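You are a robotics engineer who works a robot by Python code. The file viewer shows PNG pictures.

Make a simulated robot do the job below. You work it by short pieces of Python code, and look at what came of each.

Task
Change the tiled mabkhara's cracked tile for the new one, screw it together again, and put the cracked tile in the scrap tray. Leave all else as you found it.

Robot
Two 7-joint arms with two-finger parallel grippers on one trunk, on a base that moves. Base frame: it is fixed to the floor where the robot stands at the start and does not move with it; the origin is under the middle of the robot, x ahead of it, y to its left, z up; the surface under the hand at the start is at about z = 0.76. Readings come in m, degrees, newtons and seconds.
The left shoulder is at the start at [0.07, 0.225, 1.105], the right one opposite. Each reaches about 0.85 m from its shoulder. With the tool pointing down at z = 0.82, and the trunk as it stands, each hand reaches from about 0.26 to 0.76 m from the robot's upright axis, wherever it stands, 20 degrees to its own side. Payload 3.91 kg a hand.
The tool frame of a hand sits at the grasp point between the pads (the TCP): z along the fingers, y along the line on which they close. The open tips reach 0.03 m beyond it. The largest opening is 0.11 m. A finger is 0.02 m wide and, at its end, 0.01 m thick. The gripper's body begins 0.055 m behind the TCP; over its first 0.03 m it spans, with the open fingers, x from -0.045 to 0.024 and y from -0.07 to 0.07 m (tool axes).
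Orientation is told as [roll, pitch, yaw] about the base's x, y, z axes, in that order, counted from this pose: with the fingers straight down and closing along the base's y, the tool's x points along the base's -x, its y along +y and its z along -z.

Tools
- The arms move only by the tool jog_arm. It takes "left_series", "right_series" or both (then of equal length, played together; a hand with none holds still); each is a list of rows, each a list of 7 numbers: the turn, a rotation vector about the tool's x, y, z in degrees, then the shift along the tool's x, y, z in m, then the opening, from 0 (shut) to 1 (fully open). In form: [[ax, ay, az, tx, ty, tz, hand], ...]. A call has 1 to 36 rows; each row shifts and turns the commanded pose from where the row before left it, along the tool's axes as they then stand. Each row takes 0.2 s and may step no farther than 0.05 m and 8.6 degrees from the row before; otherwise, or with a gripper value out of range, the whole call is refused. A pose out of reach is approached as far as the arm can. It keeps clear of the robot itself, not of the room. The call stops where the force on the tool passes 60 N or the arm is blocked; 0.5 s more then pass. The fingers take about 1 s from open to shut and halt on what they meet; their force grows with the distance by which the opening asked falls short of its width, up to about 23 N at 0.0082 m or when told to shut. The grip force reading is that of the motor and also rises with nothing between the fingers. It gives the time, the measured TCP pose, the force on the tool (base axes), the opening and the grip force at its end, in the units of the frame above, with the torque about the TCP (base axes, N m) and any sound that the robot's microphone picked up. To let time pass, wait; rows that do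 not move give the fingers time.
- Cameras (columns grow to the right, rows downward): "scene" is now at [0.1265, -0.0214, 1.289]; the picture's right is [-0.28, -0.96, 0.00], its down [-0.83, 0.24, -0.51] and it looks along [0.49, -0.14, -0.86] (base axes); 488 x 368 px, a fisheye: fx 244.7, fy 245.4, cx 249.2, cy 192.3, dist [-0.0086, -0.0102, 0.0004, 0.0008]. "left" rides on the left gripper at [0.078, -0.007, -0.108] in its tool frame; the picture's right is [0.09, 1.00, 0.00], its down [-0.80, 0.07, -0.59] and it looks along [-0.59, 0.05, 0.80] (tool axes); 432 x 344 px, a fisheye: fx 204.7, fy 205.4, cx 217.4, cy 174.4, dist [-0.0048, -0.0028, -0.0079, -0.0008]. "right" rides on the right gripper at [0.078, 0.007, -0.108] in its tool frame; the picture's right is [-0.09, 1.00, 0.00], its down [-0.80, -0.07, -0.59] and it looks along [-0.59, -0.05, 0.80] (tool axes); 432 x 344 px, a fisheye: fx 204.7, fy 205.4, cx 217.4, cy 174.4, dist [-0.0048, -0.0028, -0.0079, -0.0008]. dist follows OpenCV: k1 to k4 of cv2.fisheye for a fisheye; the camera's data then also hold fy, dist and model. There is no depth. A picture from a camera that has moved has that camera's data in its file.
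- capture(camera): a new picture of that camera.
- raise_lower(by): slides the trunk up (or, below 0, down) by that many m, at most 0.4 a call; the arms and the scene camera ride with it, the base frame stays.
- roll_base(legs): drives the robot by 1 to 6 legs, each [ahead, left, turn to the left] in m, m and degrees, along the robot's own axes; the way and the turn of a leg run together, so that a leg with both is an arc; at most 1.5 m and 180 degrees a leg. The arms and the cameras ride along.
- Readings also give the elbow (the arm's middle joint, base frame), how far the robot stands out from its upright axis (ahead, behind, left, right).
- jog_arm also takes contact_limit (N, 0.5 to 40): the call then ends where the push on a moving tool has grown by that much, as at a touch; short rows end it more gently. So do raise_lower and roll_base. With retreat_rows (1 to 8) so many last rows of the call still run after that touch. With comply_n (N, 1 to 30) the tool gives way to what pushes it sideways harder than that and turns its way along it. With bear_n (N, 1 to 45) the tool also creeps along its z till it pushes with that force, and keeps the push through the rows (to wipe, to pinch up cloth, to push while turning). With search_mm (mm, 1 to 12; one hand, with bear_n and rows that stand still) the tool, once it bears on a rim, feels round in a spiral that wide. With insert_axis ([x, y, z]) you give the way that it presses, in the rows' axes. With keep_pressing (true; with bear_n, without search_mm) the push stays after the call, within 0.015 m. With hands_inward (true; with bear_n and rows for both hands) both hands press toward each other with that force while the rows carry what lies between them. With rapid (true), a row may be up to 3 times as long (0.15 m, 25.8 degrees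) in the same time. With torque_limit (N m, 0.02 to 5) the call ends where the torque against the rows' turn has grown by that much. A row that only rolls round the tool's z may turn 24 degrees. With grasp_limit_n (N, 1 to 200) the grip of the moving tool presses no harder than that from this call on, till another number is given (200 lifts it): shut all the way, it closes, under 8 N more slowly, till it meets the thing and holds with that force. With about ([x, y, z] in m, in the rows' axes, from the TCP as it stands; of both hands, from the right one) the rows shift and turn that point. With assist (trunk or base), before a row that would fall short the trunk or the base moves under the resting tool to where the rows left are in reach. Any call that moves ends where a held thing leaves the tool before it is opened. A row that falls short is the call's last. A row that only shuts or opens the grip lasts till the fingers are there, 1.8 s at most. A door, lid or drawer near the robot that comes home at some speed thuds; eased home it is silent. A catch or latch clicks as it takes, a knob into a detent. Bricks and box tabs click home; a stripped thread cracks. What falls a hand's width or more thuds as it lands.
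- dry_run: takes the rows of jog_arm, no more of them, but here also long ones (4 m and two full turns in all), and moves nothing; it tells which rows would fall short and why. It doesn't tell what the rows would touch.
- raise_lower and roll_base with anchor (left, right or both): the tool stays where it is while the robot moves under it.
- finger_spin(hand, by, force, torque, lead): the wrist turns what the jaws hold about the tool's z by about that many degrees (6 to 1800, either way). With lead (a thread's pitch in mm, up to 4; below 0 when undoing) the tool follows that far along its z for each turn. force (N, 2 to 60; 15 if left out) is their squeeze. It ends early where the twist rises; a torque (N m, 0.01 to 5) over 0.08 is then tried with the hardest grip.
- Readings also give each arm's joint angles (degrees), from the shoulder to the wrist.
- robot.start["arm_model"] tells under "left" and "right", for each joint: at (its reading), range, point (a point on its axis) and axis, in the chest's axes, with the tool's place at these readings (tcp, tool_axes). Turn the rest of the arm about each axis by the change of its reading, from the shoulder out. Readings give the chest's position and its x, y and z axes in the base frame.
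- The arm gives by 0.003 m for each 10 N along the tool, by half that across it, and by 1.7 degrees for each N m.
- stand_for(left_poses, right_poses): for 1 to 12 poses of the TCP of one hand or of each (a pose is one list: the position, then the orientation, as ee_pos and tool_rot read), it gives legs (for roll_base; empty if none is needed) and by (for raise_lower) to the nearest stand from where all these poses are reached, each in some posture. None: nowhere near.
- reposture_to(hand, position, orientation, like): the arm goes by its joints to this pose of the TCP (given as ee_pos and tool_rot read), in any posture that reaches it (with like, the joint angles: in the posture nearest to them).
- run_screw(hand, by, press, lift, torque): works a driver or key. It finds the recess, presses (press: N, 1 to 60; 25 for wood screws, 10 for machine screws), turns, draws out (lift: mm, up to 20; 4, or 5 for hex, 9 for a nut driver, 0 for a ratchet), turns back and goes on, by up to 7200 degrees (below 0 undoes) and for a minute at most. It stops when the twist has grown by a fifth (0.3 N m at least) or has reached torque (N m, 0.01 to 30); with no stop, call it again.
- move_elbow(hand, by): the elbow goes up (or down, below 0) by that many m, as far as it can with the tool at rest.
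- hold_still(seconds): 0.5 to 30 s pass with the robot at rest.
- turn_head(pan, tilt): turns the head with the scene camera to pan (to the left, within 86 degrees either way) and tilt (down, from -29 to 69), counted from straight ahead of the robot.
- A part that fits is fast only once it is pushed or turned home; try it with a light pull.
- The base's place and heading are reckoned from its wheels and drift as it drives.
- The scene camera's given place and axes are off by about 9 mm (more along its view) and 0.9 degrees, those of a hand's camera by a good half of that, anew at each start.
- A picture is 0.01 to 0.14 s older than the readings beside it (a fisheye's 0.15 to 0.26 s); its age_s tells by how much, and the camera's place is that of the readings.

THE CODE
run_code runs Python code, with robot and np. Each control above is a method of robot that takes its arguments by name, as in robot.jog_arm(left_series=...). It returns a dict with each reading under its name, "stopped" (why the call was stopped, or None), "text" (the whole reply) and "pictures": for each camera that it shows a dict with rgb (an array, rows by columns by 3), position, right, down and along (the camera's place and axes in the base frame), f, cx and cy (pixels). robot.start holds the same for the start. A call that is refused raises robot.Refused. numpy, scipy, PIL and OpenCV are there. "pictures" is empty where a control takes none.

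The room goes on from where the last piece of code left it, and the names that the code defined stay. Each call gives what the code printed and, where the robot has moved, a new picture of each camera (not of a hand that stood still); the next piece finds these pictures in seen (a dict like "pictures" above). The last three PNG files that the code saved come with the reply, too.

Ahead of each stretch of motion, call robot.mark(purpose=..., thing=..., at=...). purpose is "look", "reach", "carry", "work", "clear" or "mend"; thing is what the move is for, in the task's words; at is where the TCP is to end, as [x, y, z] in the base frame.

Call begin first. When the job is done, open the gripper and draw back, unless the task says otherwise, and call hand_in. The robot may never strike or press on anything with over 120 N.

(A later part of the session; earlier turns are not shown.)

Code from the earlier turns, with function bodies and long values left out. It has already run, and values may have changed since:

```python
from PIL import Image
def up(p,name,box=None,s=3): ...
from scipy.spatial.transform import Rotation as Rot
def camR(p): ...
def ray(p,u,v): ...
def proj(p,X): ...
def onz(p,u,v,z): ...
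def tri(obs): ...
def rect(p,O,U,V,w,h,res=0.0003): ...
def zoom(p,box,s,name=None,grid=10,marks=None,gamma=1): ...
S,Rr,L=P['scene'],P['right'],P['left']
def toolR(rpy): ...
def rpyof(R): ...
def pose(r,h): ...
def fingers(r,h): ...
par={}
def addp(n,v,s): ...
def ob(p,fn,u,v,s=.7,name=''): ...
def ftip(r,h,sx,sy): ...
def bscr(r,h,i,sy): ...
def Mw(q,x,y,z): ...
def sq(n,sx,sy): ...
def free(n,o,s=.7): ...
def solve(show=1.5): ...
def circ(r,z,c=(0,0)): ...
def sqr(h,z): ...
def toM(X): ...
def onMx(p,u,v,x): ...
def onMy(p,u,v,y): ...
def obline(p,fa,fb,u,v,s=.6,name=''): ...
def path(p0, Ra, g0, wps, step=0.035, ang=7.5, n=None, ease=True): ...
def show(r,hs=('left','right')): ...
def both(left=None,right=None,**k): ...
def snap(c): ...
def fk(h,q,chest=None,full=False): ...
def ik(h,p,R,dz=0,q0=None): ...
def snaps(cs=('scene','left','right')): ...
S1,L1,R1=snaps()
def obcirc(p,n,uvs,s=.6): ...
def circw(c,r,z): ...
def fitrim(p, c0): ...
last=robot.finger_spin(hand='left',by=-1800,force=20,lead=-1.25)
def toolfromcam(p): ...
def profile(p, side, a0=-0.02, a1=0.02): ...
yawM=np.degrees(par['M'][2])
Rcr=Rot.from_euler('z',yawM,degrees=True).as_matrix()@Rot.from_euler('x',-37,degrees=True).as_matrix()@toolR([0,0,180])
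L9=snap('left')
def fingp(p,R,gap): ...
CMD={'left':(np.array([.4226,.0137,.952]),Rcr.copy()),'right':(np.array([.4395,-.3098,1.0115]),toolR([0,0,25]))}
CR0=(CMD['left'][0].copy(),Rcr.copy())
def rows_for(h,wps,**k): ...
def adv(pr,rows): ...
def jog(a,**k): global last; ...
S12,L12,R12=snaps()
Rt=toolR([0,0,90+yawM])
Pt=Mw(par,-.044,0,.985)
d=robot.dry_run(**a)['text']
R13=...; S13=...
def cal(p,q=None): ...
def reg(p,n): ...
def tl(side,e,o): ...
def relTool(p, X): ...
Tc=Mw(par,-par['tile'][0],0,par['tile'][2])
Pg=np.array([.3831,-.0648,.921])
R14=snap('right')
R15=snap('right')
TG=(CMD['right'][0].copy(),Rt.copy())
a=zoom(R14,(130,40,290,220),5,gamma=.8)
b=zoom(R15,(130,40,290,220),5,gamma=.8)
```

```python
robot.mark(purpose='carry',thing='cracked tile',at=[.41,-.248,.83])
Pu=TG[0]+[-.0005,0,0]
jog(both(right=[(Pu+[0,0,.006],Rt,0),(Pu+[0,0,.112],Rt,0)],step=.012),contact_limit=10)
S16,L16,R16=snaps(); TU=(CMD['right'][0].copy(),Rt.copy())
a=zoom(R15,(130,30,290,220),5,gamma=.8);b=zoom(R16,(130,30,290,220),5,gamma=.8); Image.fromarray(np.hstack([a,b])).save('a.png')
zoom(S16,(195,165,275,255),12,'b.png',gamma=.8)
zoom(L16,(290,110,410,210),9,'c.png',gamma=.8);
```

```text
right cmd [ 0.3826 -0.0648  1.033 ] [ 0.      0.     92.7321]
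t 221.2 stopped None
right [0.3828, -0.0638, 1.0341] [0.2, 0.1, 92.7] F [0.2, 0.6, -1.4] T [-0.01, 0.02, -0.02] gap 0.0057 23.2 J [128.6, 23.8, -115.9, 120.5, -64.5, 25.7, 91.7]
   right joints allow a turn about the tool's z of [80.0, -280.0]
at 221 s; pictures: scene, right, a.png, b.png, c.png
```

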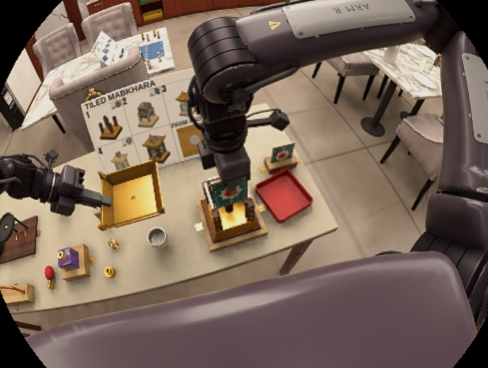

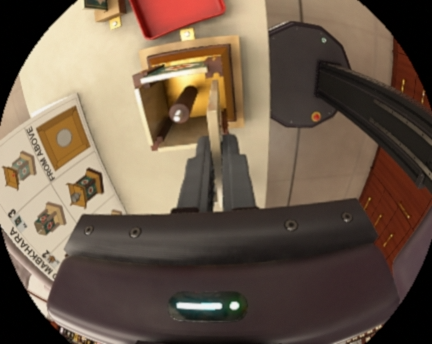

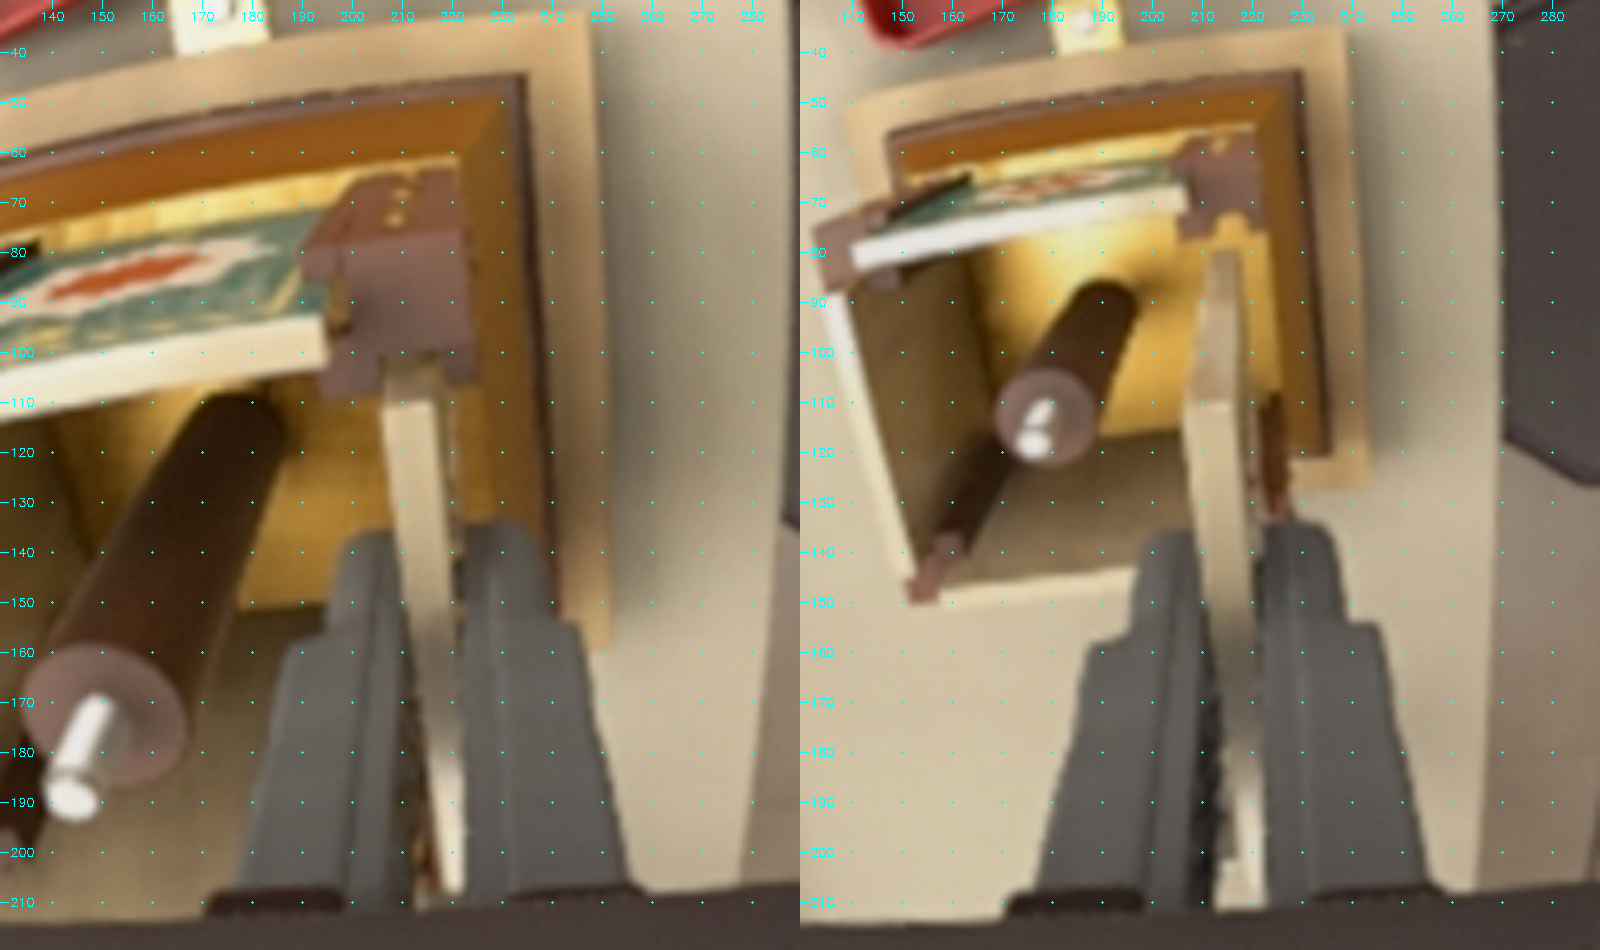

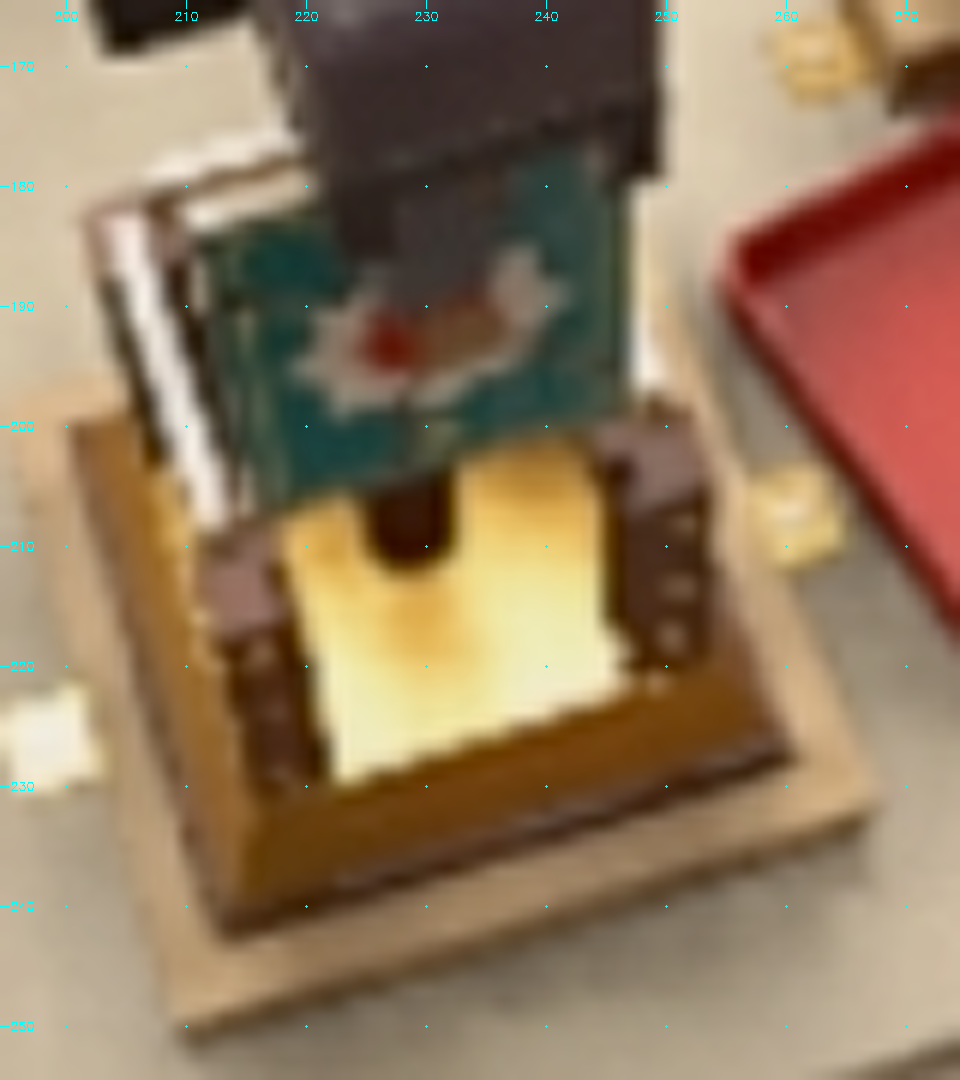

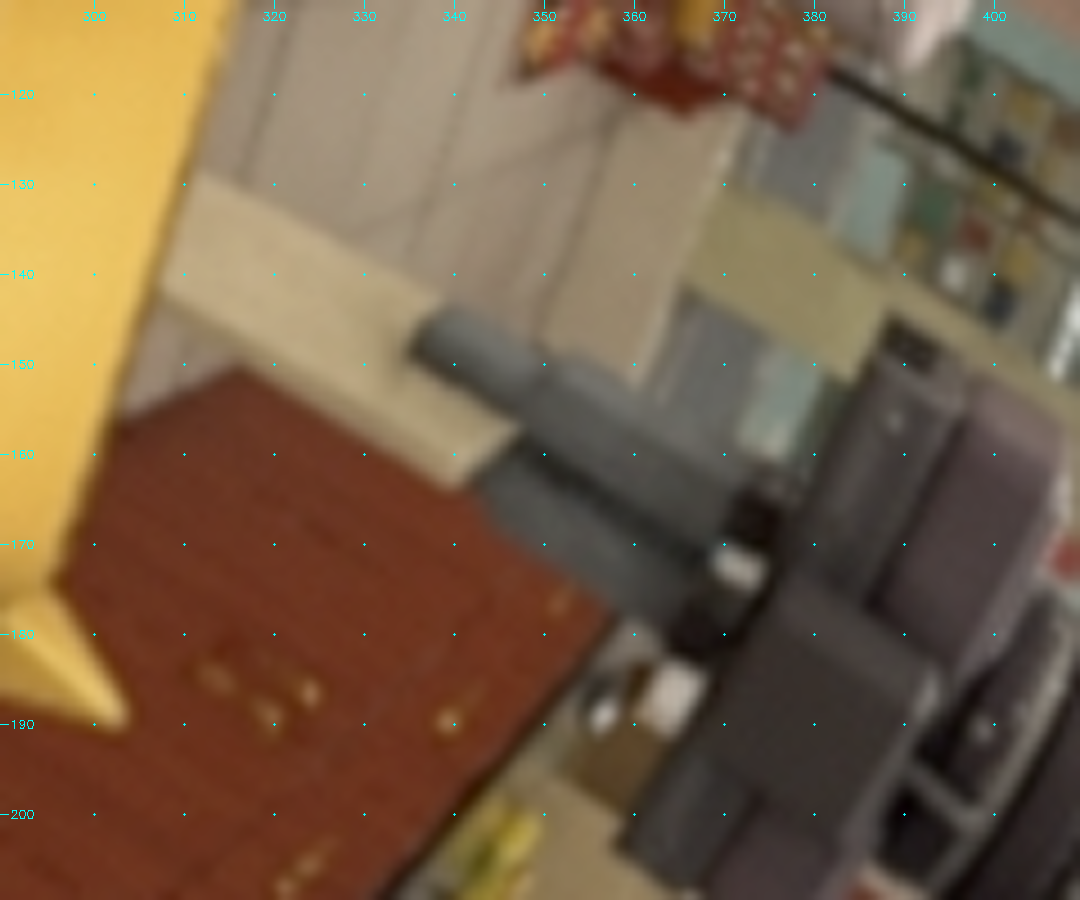

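```python
def rayTool(p,u,v):
    t,Q=toolfromcam(p); c=cal({k:x for k,x in p.items() if k!='id'}); return Q.T@(c['position']-t),Q.T@ray(c,u,v)
def onTool(p,u,v,ax,val):
    o,d=rayTool(p,u,v); return o+d*(val-o[ax])/d[ax]
for z in(.005,.006,.007): print('top near',onTool(R16,211.3,109.7,2,z),'top far',onTool(R16,220,207.7,2,z))
print('bottom near',onTool(R16,214.3,79.6,0,.037))
print('scene bottom',onMx(cal(S16),246.5,199,-.048),onMx(cal(S16),215.5,208,-.048),'post top',onMx(cal(S16),251,206,-.054))
for p,l in((S13,[(278.5,223),(312,200.5),(286.5,169.7),(255,187.3)]),(R1,[(301.5,75.5),(225,63.5),(219.5,141.5),(285.5,147.5)])):
    print([onz(cal(p),u,v,.78) for u,v in l])
print(tri([(cal(S13),278.5,223),(cal(R1),301.5,75.5)]),tri([(cal(S13),312,200.5),(cal(R1),225,63.5)]),tri([(cal(S13),286.5,169.7),(cal(R1),219.5,141.5)]),tri([(cal(S13),255,187.3),(cal(R1),285.5,147.5)]))
```

```text
top near [0.0377 0.0002 0.005 ] top far [-0.0367 -0.0015  0.005 ]
top near [0.0374 0.0002 0.006 ] top far [-0.0377 -0.0016  0.006 ]
top near [0.037  0.0001 0.007 ] top far [-0.0388 -0.0017  0.007 ]
bottom near [ 0.037  -0.0002  0.0995]
scene bottom [-0.048  -0.034   0.9308] [-0.048   0.0385  0.9319] post top [-0.054  -0.0432  0.9021]
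[array([ 0.3651, -0.1904,  0.78  ]), array([ 0.4048, -0.3153,  0.78  ]), array([ 0.5342, -0.2802,  0.78  ]), array([ 0.498 , -0.1612,  0.78  ])]
[array([ 0.3664, -0.1902,  0.78  ]), array([ 0.3996, -0.314 ,  0.78  ]), array([ 0.5349, -0.2745,  0.78  ]), array([ 0.5014, -0.1516,  0.78  ])]
(array([ 0.3659, -0.1903,  0.7794]), [[-0.2, -0.1], [-0.0, -0.4]]) (array([ 0.4005, -0.3133,  0.7862]), [[0.5, 0.4], [0.3, 1.1]]) (array([ 0.5293, -0.2764,  0.7892]), [[-0.1, -0.3], [0.0, -0.5]]) (array([ 0.4946, -0.1586,  0.7907]), [[-0.4, -0.7], [0.1, -1.3]])
at 221 s; pictures: none, as the robot has not moved
```

```python
def RZ(a): return Rot.from_euler('z',a,degrees=True).as_matrix()
def RY(a): return Rot.from_euler('y',a,degrees=True).as_matrix()
uT=RZ(16)[:,0]; Rtr=RZ(16)@RY(-32)@toolR([0,0,90])
edge=np.array([.448,-.235,.7645])+.045*uT; Ptr=edge-.1*Rtr[:,2]; print(Ptr)
robot.mark(purpose='carry',thing='cracked tile',at=Ptr.tolist())
a=both(right=[([.39,-.13,1.037],Rt,0),([.41,-.205,1.01],RZ(8)@RY(-8)@toolR([0,0,90]),0),(Ptr+[-.005,0,.07],RZ(15)@RY(-26)@toolR([0,0,90]),0),(Ptr+[0,0,.014],Rtr,0)],step=.028)
d=robot.dry_run(**a)['text'];print(d)
if d.startswith('every'):
    jog(a)
    jog(both(right=[(Ptr-[0,0,.008],Rtr,0)],n=6,ease=False),contact_limit=2.5)
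    S17,R17=snap('scene'),snap('right')
    zoom(S17,(245,140,345,240),9,'b.png',gamma=.8);zoom(R17,(120,20,320,220),5,'a.png',gamma=.8)
```

```text
[ 0.4403 -0.2372  0.8493]
every row is in reach
right cmd [ 0.4403 -0.2372  0.8633] [-32.   0. 106.]
t 224.0 stopped None
right [0.4416, -0.2379, 0.8624] [-32.0, 0.2, 105.8] F [1.3, 0.7, -1.3] T [0.0, 0.02, -0.01] gap 0.0057 23.2 J [89.4, 73.5, -121.4, 125.1, -30.9, -31.9, 17.4]
   right joints allow a turn about the tool's z of [150.0, -190.0]
!! commanded pose taken from the reading; planned end [ 0.4403 -0.2372  0.8413]
right cmd [ 0.4399 -0.2361  0.8531] [-32.   0. 106.]
t 225.4 stopped stopped in row 5 (right hand): the force on the tool changed by as much as was asked; the commanded pose now lies on the row's line, as far along as the tool got
right [0.4399, -0.2361, 0.8531] [-31.7, 0.1, 106.0] F [-0.1, 0.3, -0.2] T [0.04, 0.04, 0.01] gap 0.0057 23.2 J [87.7, 72.7, -121.8, 123.9, -28.8, -32.0, 16.3]
   right joints allow a turn about the tool's z of [160.0, -190.0]
   stopped in row 5 (right hand) the force on the tool changed by as much as was asked; the commanded pose now lies on the row's line, as far along as the tool got
at 225 s; pictures: scene, right, b.png, a.png
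```

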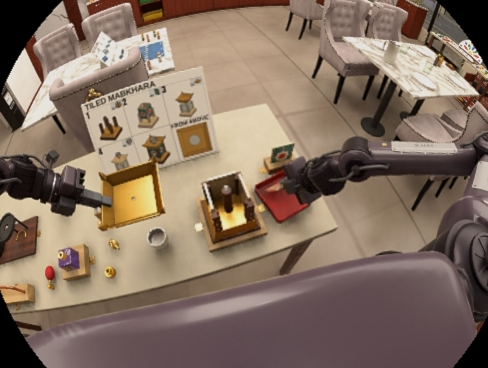

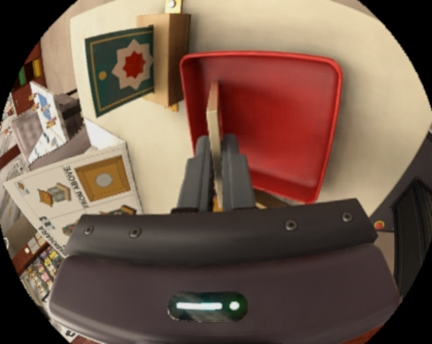

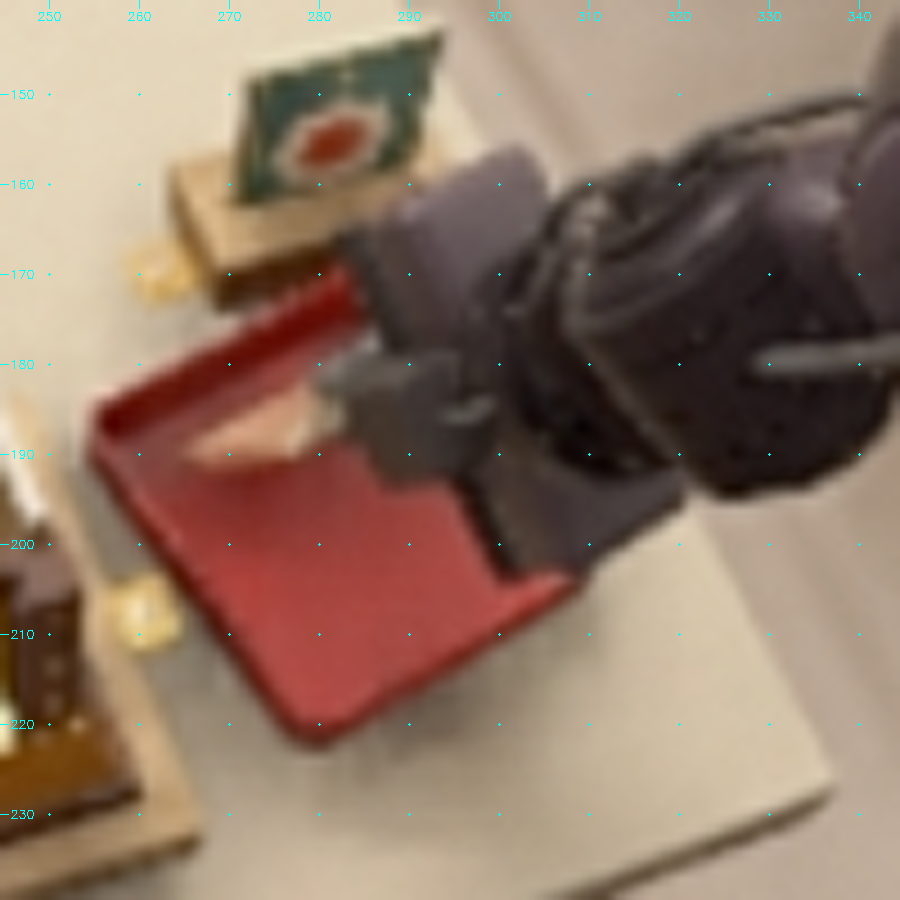

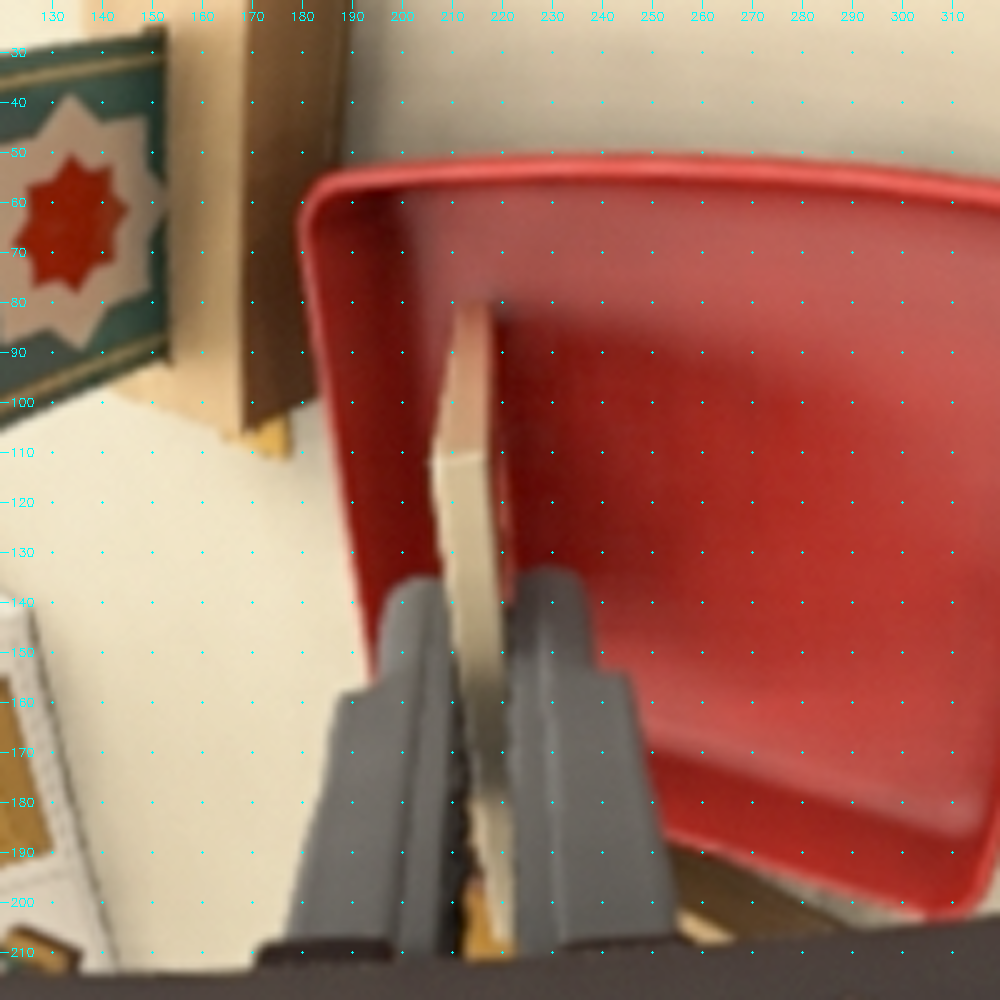

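```python
p=CMD['right'][0]
robot.mark(purpose='clear',thing='cracked tile',at=(p-.036*uT+[0,0,.008]).tolist())
rows=[[0,0,0,0,0,0,.2],[0,0,0,0,0,0,.36]]+path(p,Rtr,.36,[(p-.036*uT+[0,0,.006],Rtr,.36)],n=5,ease=False)
jog({'right_series':rows}); print([l for l in last['text'].split('\n') if 'sound' in l or 'hear' in l])
R18=snap('right'); zoom(R18,(60,0,360,220),4,'a.png',gamma=.8);
```

```text
right cmd [ 0.4053 -0.246   0.8591] [-32.   0. 106.]
t 228.1 stopped None
right [0.4054, -0.2477, 0.8605] [-32.1, 0.5, 105.9] F [0.1, -0.1, -0.1] T [0.02, 0.03, 0.03] gap 0.0395 0.1 J [86.7, 80.9, -122.7, 130.5, -26.8, -34.4, 10.8]
   right joints allow a turn about the tool's z of [160.0, -180.0]
[]
at 228 s; pictures: scene, right, a.png
```

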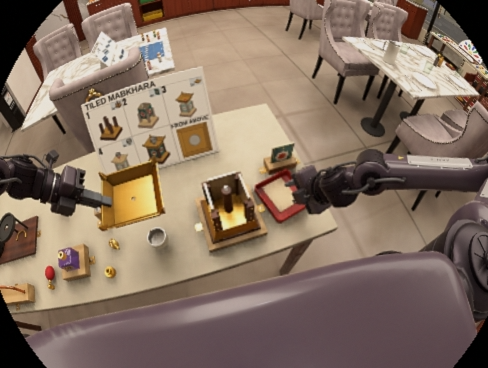

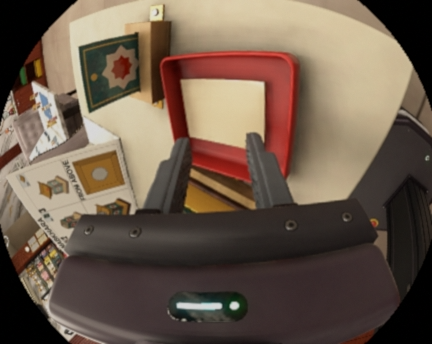

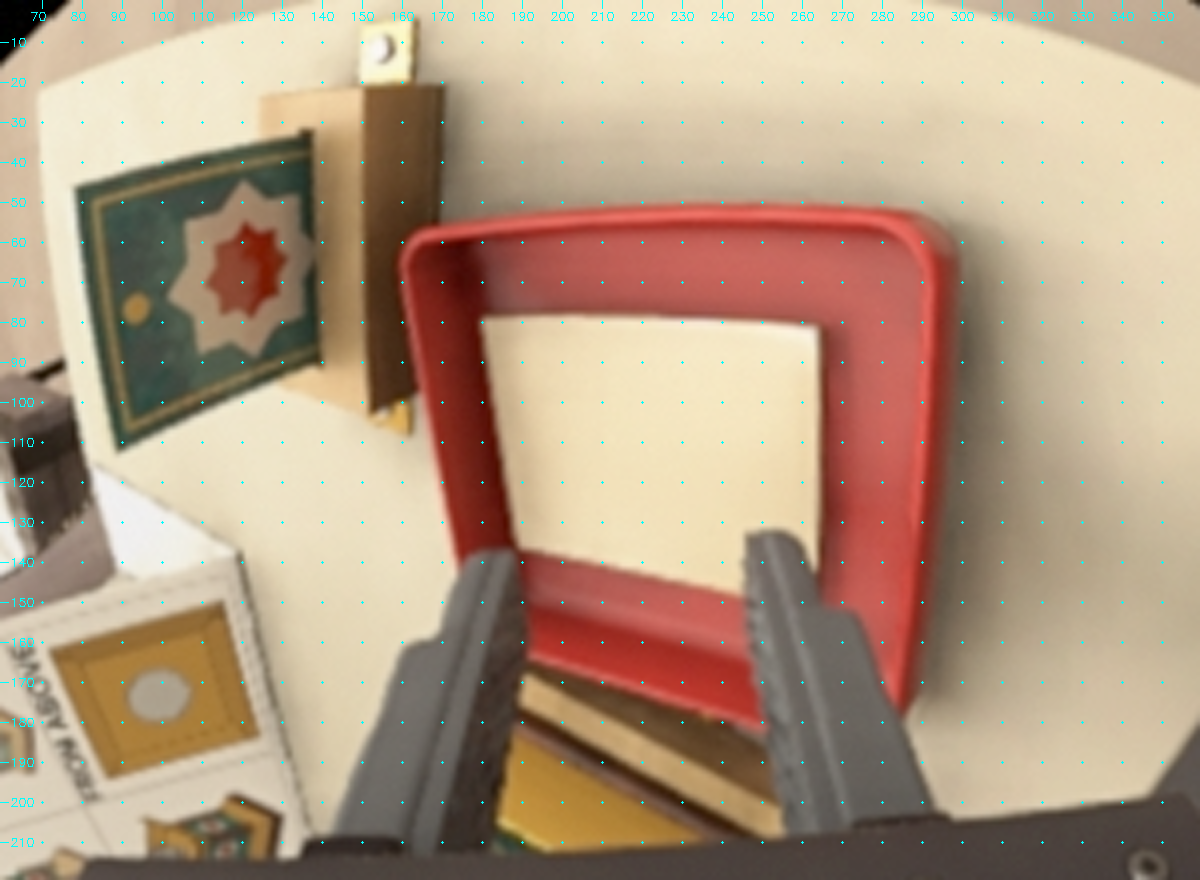

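```python
addp('N',[.567,-.2705,.05,.8635],.02)
def nt(e,o):
    def f(q):
        x,y,a,z=q['N']; c,s=np.cos(a),np.sin(a); d=o*q['tile'][3]; w=e*q['tile'][1]; return np.array([x+c*d-s*w,y+s*d+c*w,z])
    return f
reg(R18,'R18')
for p,fn,u,v in[(R18,nt(-1,-1),78,46.3),(R18,nt(1,-1),88.7,112.3),(L9,nt(1,0),304.2,34.8),(L9,nt(-1,0),321.8,42.8),(Rr,nt(1,-1),211,189.5),(Rr,nt(-1,-1),173.5,192.7),(L,nt(1,0),45.7,139.8),(L,nt(-1,0),26,142),(R1,nt(1,0),236.7,189),(S,nt(-1,-1),300.5,113.3),(S,nt(1,-1),276.7,118.3)]: ob(p,fn,u,v,.7,'N')
import io,contextlib
def qsolve(keys):
    b=io.StringIO()
    with contextlib.redirect_stdout(b): solve()
    print('\n'.join(l for l in b.getvalue().split('\n') if l.split(' ')[0] in keys+['res']))
qsolve(['N','M','tile','right','@R18'])
Rn=toolR([0,0,90+np.degrees(par['N'][2])]); Pn=np.r_[par['N'][:2],par['N'][3]+.0065]
robot.mark(purpose='reach',thing='new tile',at=Pn.tolist())
a=both(right=[([.45,-.255,.915],RZ(12)@RY(-20)@toolR([0,0,90]),.3),(Pn+[-.03,0,.058],Rn,.22),(Pn+[0,0,.04],Rn,.22)],step=.028)
d=robot.dry_run(**a)['text'];print(d)
if d.startswith('every'):
    jog(a); R19=snap('right')
    zoom(cal(R19),(150,50,290,220),7,'a.png',gamma=.8,marks=[np.array([nt(e,o)(par) for e,o in[(1,1),(1,-1),(-1,-1),(-1,1),(1,1)]])])
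```

```text
right [ 0.0011 -0.0007  0.0088 -0.0076 -0.0087  0.0015] +- [0.0004 0.0007 0.001  0.002  0.0018 0.0015]
M [ 0.4278 -0.0626  0.0488] +- [0.0003 0.0003 0.002 ]
tile [0.0448 0.037  0.9145 0.0029] +- [0.0003 0.0002 0.0011 0.0002]
N [ 0.5677 -0.2703  0.0516  0.8643] +- [0.0008 0.0007 0.0119 0.0011]
@R18 [-0.0004 -0.0003 -0.0003] +- [0.0008 0.0007 0.0007]
every row is in reach
right cmd [ 0.5677 -0.2703  0.9108] [-0.      0.     92.9553]
t 230.7 stopped None
right [0.569, -0.2712, 0.9102] [0.1, 0.2, 93.0] F [0.1, -0.3, -1.3] T [0.03, 0.03, 0.01] gap 0.0247 0.0 J [99.7, 37.7, -116.4, 75.4, -72.0, 12.2, 34.8]
   right joints allow a turn about the tool's z of [140.0, -220.0]
at 231 s; pictures: scene, right, a.png
```

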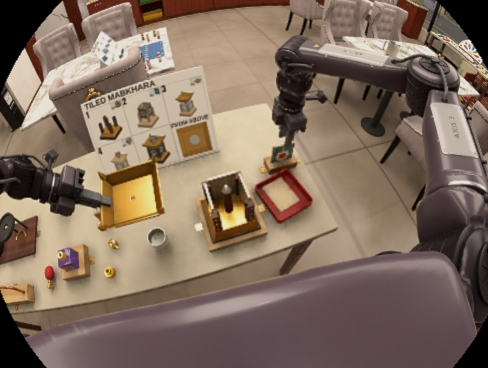

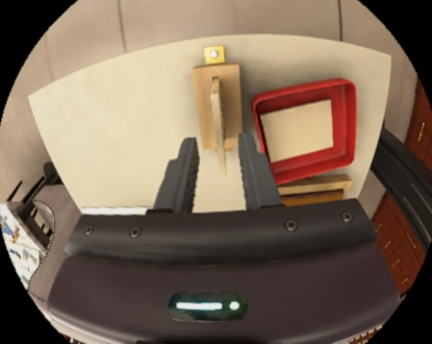

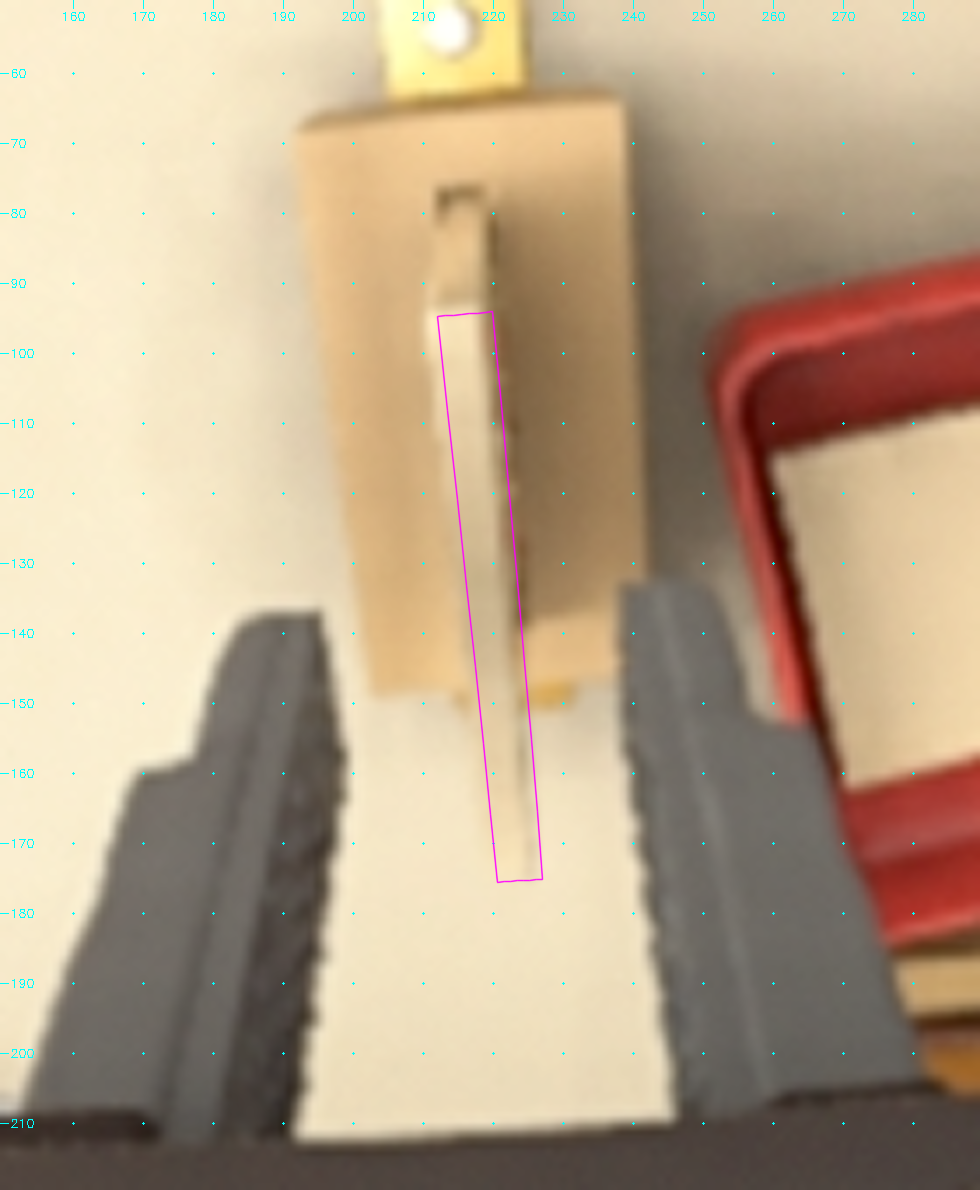

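```python
A,B=onTool(R19,214.7,93.2,2,.0465),onTool(R19,221.8,175,2,.0465); print(A,B)
c=(A+B)/2; dy=c[1]+.0007; dx=np.clip(A[0]-.0373,-.003,.003); print(dx,dy)
Pn2=Pn+Rn@np.array([dx,dy,0])
jog(both(right=[(Pn2+[0,0,.02],Rn,.2),(Pn2,Rn,.18)],step=.018))
R20=snap('right')
jog({'right_series':[[0,0,0,0,0,0,0]]*4})
R21=snap('right')
a=zoom(R16,(170,60,260,220),6,gamma=.8);b=zoom(R20,(170,60,260,220),6,gamma=.8);c=zoom(R21,(170,60,260,220),6,gamma=.8); Image.fromarray(np.hstack([a,b,c])).save('a.png')
```

```text
[0.0362 0.0012 0.0465] [-0.038   0.0002  0.0465]
-0.0010640655428779192 0.0013992090669715691
right cmd [ 0.5662 -0.2693  0.8708] [ 0.      0.     92.9553]
t 232.3 stopped None
right [0.5667, -0.2705, 0.8701] [-0.1, 0.6, 93.0] F [0.0, -0.2, -0.3] T [0.03, -0.03, -0.02] gap 0.0237 0.0 J [94.9, 36.6, -116.9, 73.4, -68.0, 9.9, 34.8]
   right joints allow a turn about the tool's z of [140.0, -220.0]
right cmd [ 0.5662 -0.2693  0.8708] [ 0.      0.     92.9553]
t 233.5 stopped None
right [0.5662, -0.2708, 0.8705] [-0.1, 0.3, 93.0] F [0.5, 0.5, 0.3] T [0.03, -0.01, -0.01] gap 0.0054 23.4 J [94.9, 37.0, -116.8, 73.7, -67.9, 9.9, 34.8]
   left_mean force [-0.12, 0.07, -2.24]
   right_mean force [-0.12, 0.09, 0.17]
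   right joints allow a turn about the tool's z of [140.0, -220.0]
at 234 s; pictures: scene, right, a.png
```

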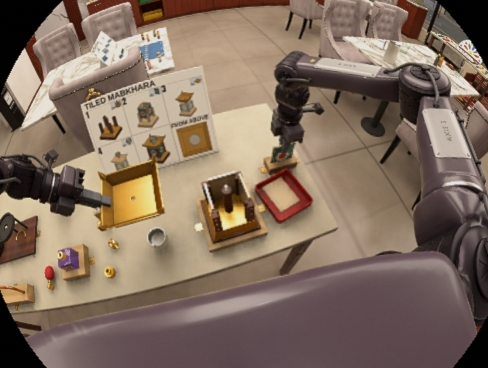

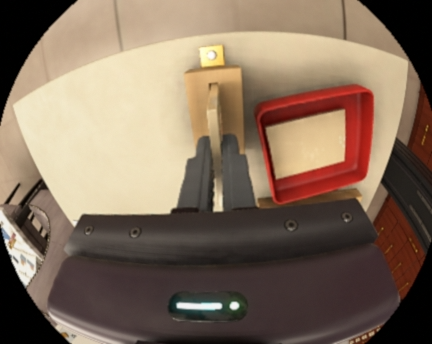

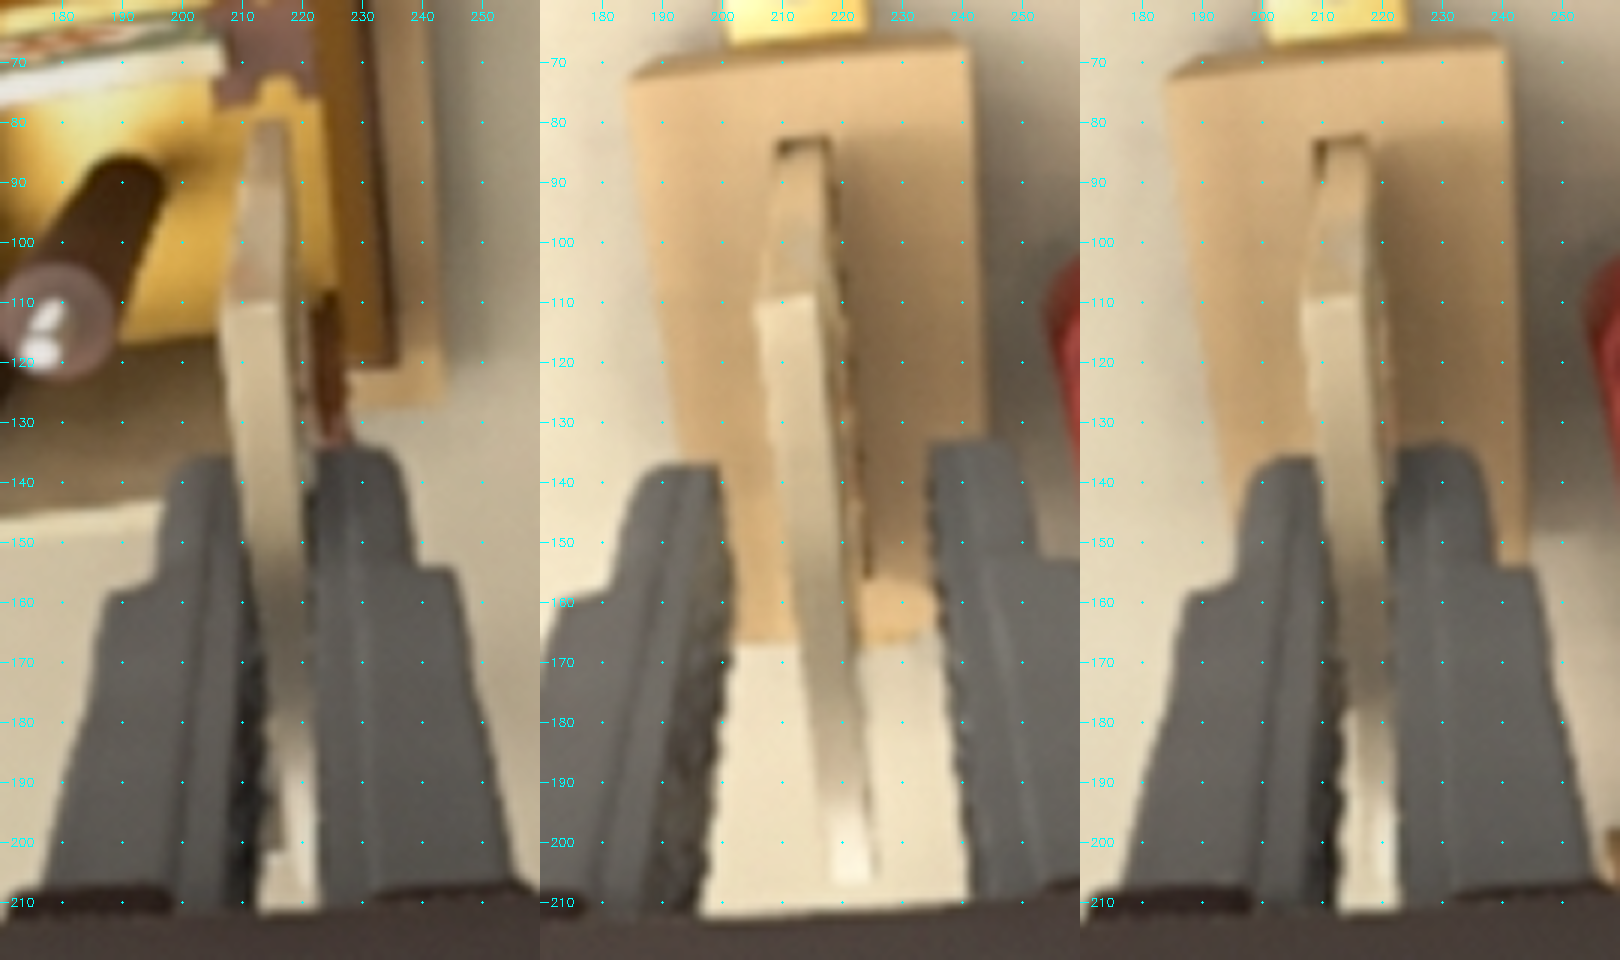

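```python
robot.mark(purpose='carry',thing='new tile',at=TG[0].tolist())
p=CMD['right'][0]; Pi=TU[0]+Rt@np.array([-.0004,0,0]); Pi[2]=1.01
r1=path(p,Rn,0,[(p+[0,0,.008],Rn,0)],n=1)+path(p+[0,0,.008],Rn,0,[(p+[0,0,.04],Rn,0)],n=2)
r2=path(p+[0,0,.04],Rn,0,[([.555,-.265,.95],Rn,0),([.50,-.24,1.02],Rt,0),([.42,-.185,1.045],Rt,0),([.386,-.10,1.043],Rt,0),(Pi+[0,0,.022],Rt,0),(Pi,Rt,0)],step=.028)
a={'right_series':r1+r2}
d=robot.dry_run(**a)['text'];print(d)
if d.startswith('every'):
    jog(a); S22,L22,R22=snaps()
    a=zoom(R16,(190,50,245,165),9,gamma=.8);b=zoom(R22,(190,50,245,165),9,gamma=.8); Image.fromarray(np.hstack([a,b])).save('a.png')
    zoom(S22,(195,165,275,255),12,'b.png',gamma=.8)
```

```text
every row is in reach
right cmd [ 0.3826 -0.0644  1.01  ] [ 0.      0.     92.7321]
t 237.6 stopped None
right [0.382, -0.0658, 1.0079] [-0.1, 0.2, 93.0] F [-1.2, -0.7, -1.0] T [0.01, 0.04, -0.02] gap 0.0054 23.4 J [121.4, 24.6, -113.6, 120.3, -67.5, 19.3, 90.7]
   right joints allow a turn about the tool's z of [80.0, -280.0]
at 238 s; pictures: scene, right, a.png, b.png
```

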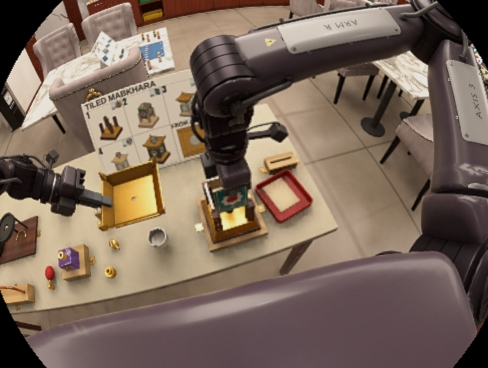

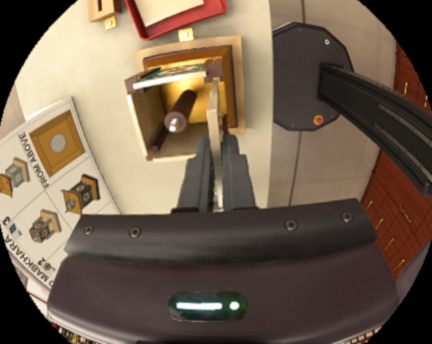

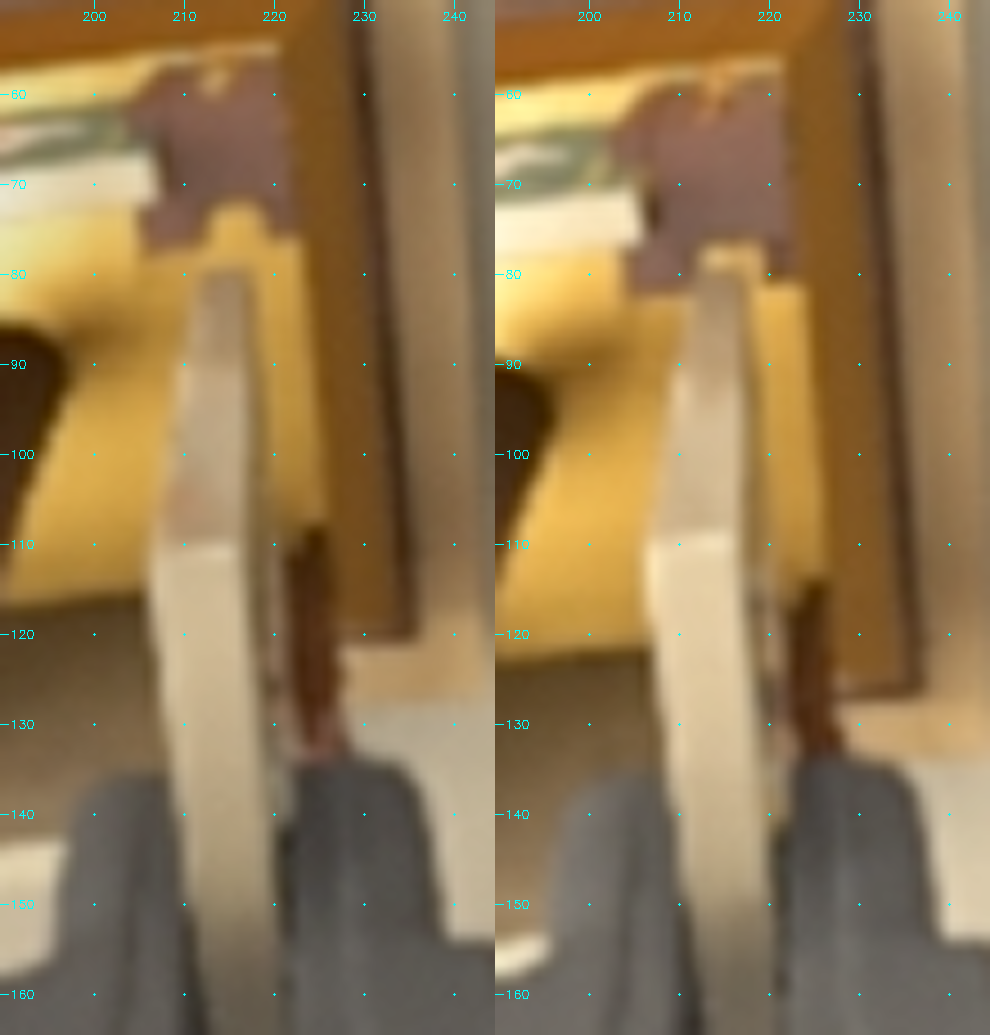

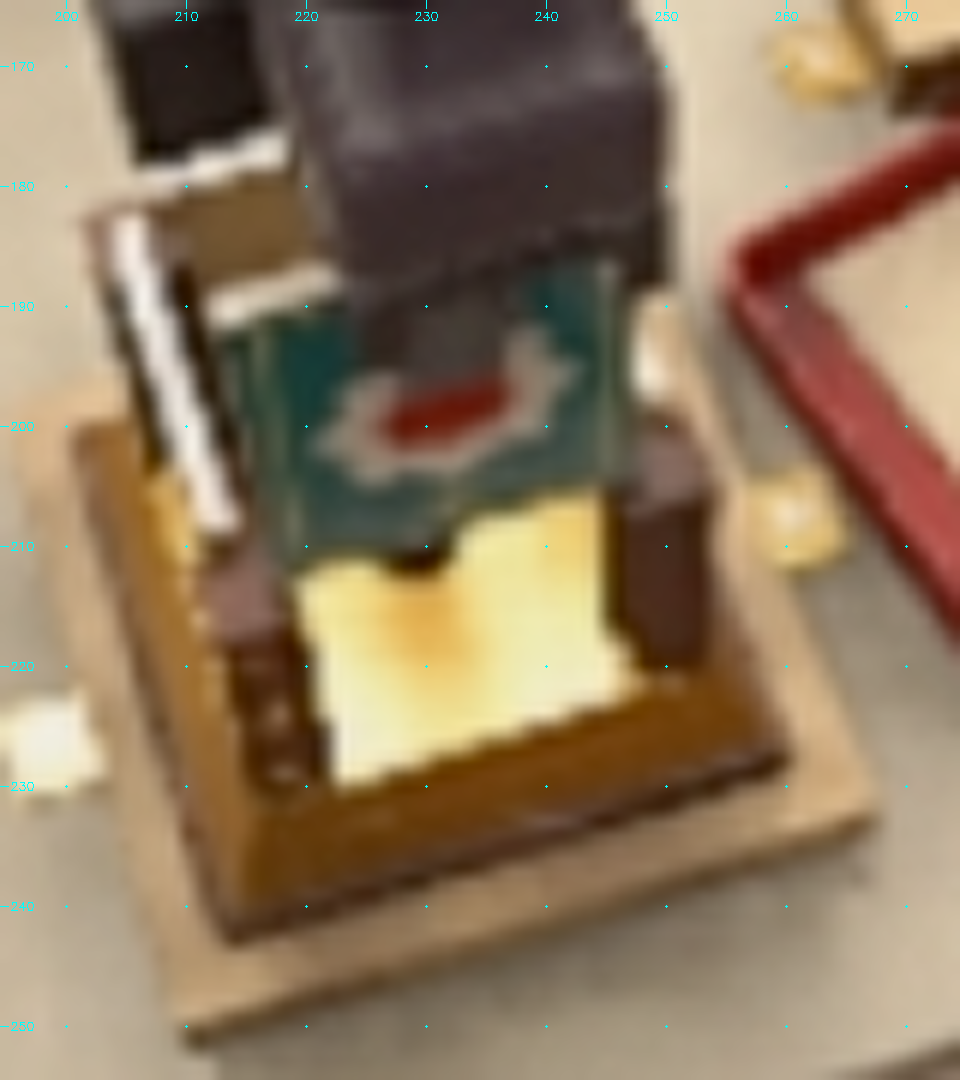

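```python
Pi2=Pi+Rt@np.array([.0003,.0012,0])
rows=path(Pi,Rt,0,[(Pi2-[0,0,.002],Rt,0)],n=1)+path(Pi2-[0,0,.002],Rt,0,[(Pi2-[0,0,.022],Rt,0)],n=7,ease=False)
jog({'right_series':rows},contact_limit=4)
R23=snap('right');S23=snap('scene')
a=zoom(R22,(190,50,245,165),9,gamma=.8);b=zoom(R23,(190,50,245,165),9,gamma=.8); Image.fromarray(np.hstack([a,b])).save('a.png')
zoom(S23,(195,165,275,255),12,'b.png',gamma=.8);
```

```text
right cmd [ 0.3814 -0.0648  0.988 ] [ 0.      0.     92.7321]
t 239.5 stopped None
right [0.3818, -0.0651, 0.9871] [-0.1, 0.4, 92.6] F [0.2, -0.8, -0.9] T [-0.01, 0.0, 0.02] gap 0.0054 22.7 J [118.9, 23.9, -115.0, 120.0, -66.5, 16.3, 91.1]
   right joints allow a turn about the tool's z of [80.0, -280.0]
at 240 s; pictures: scene, right, a.png, b.png
```

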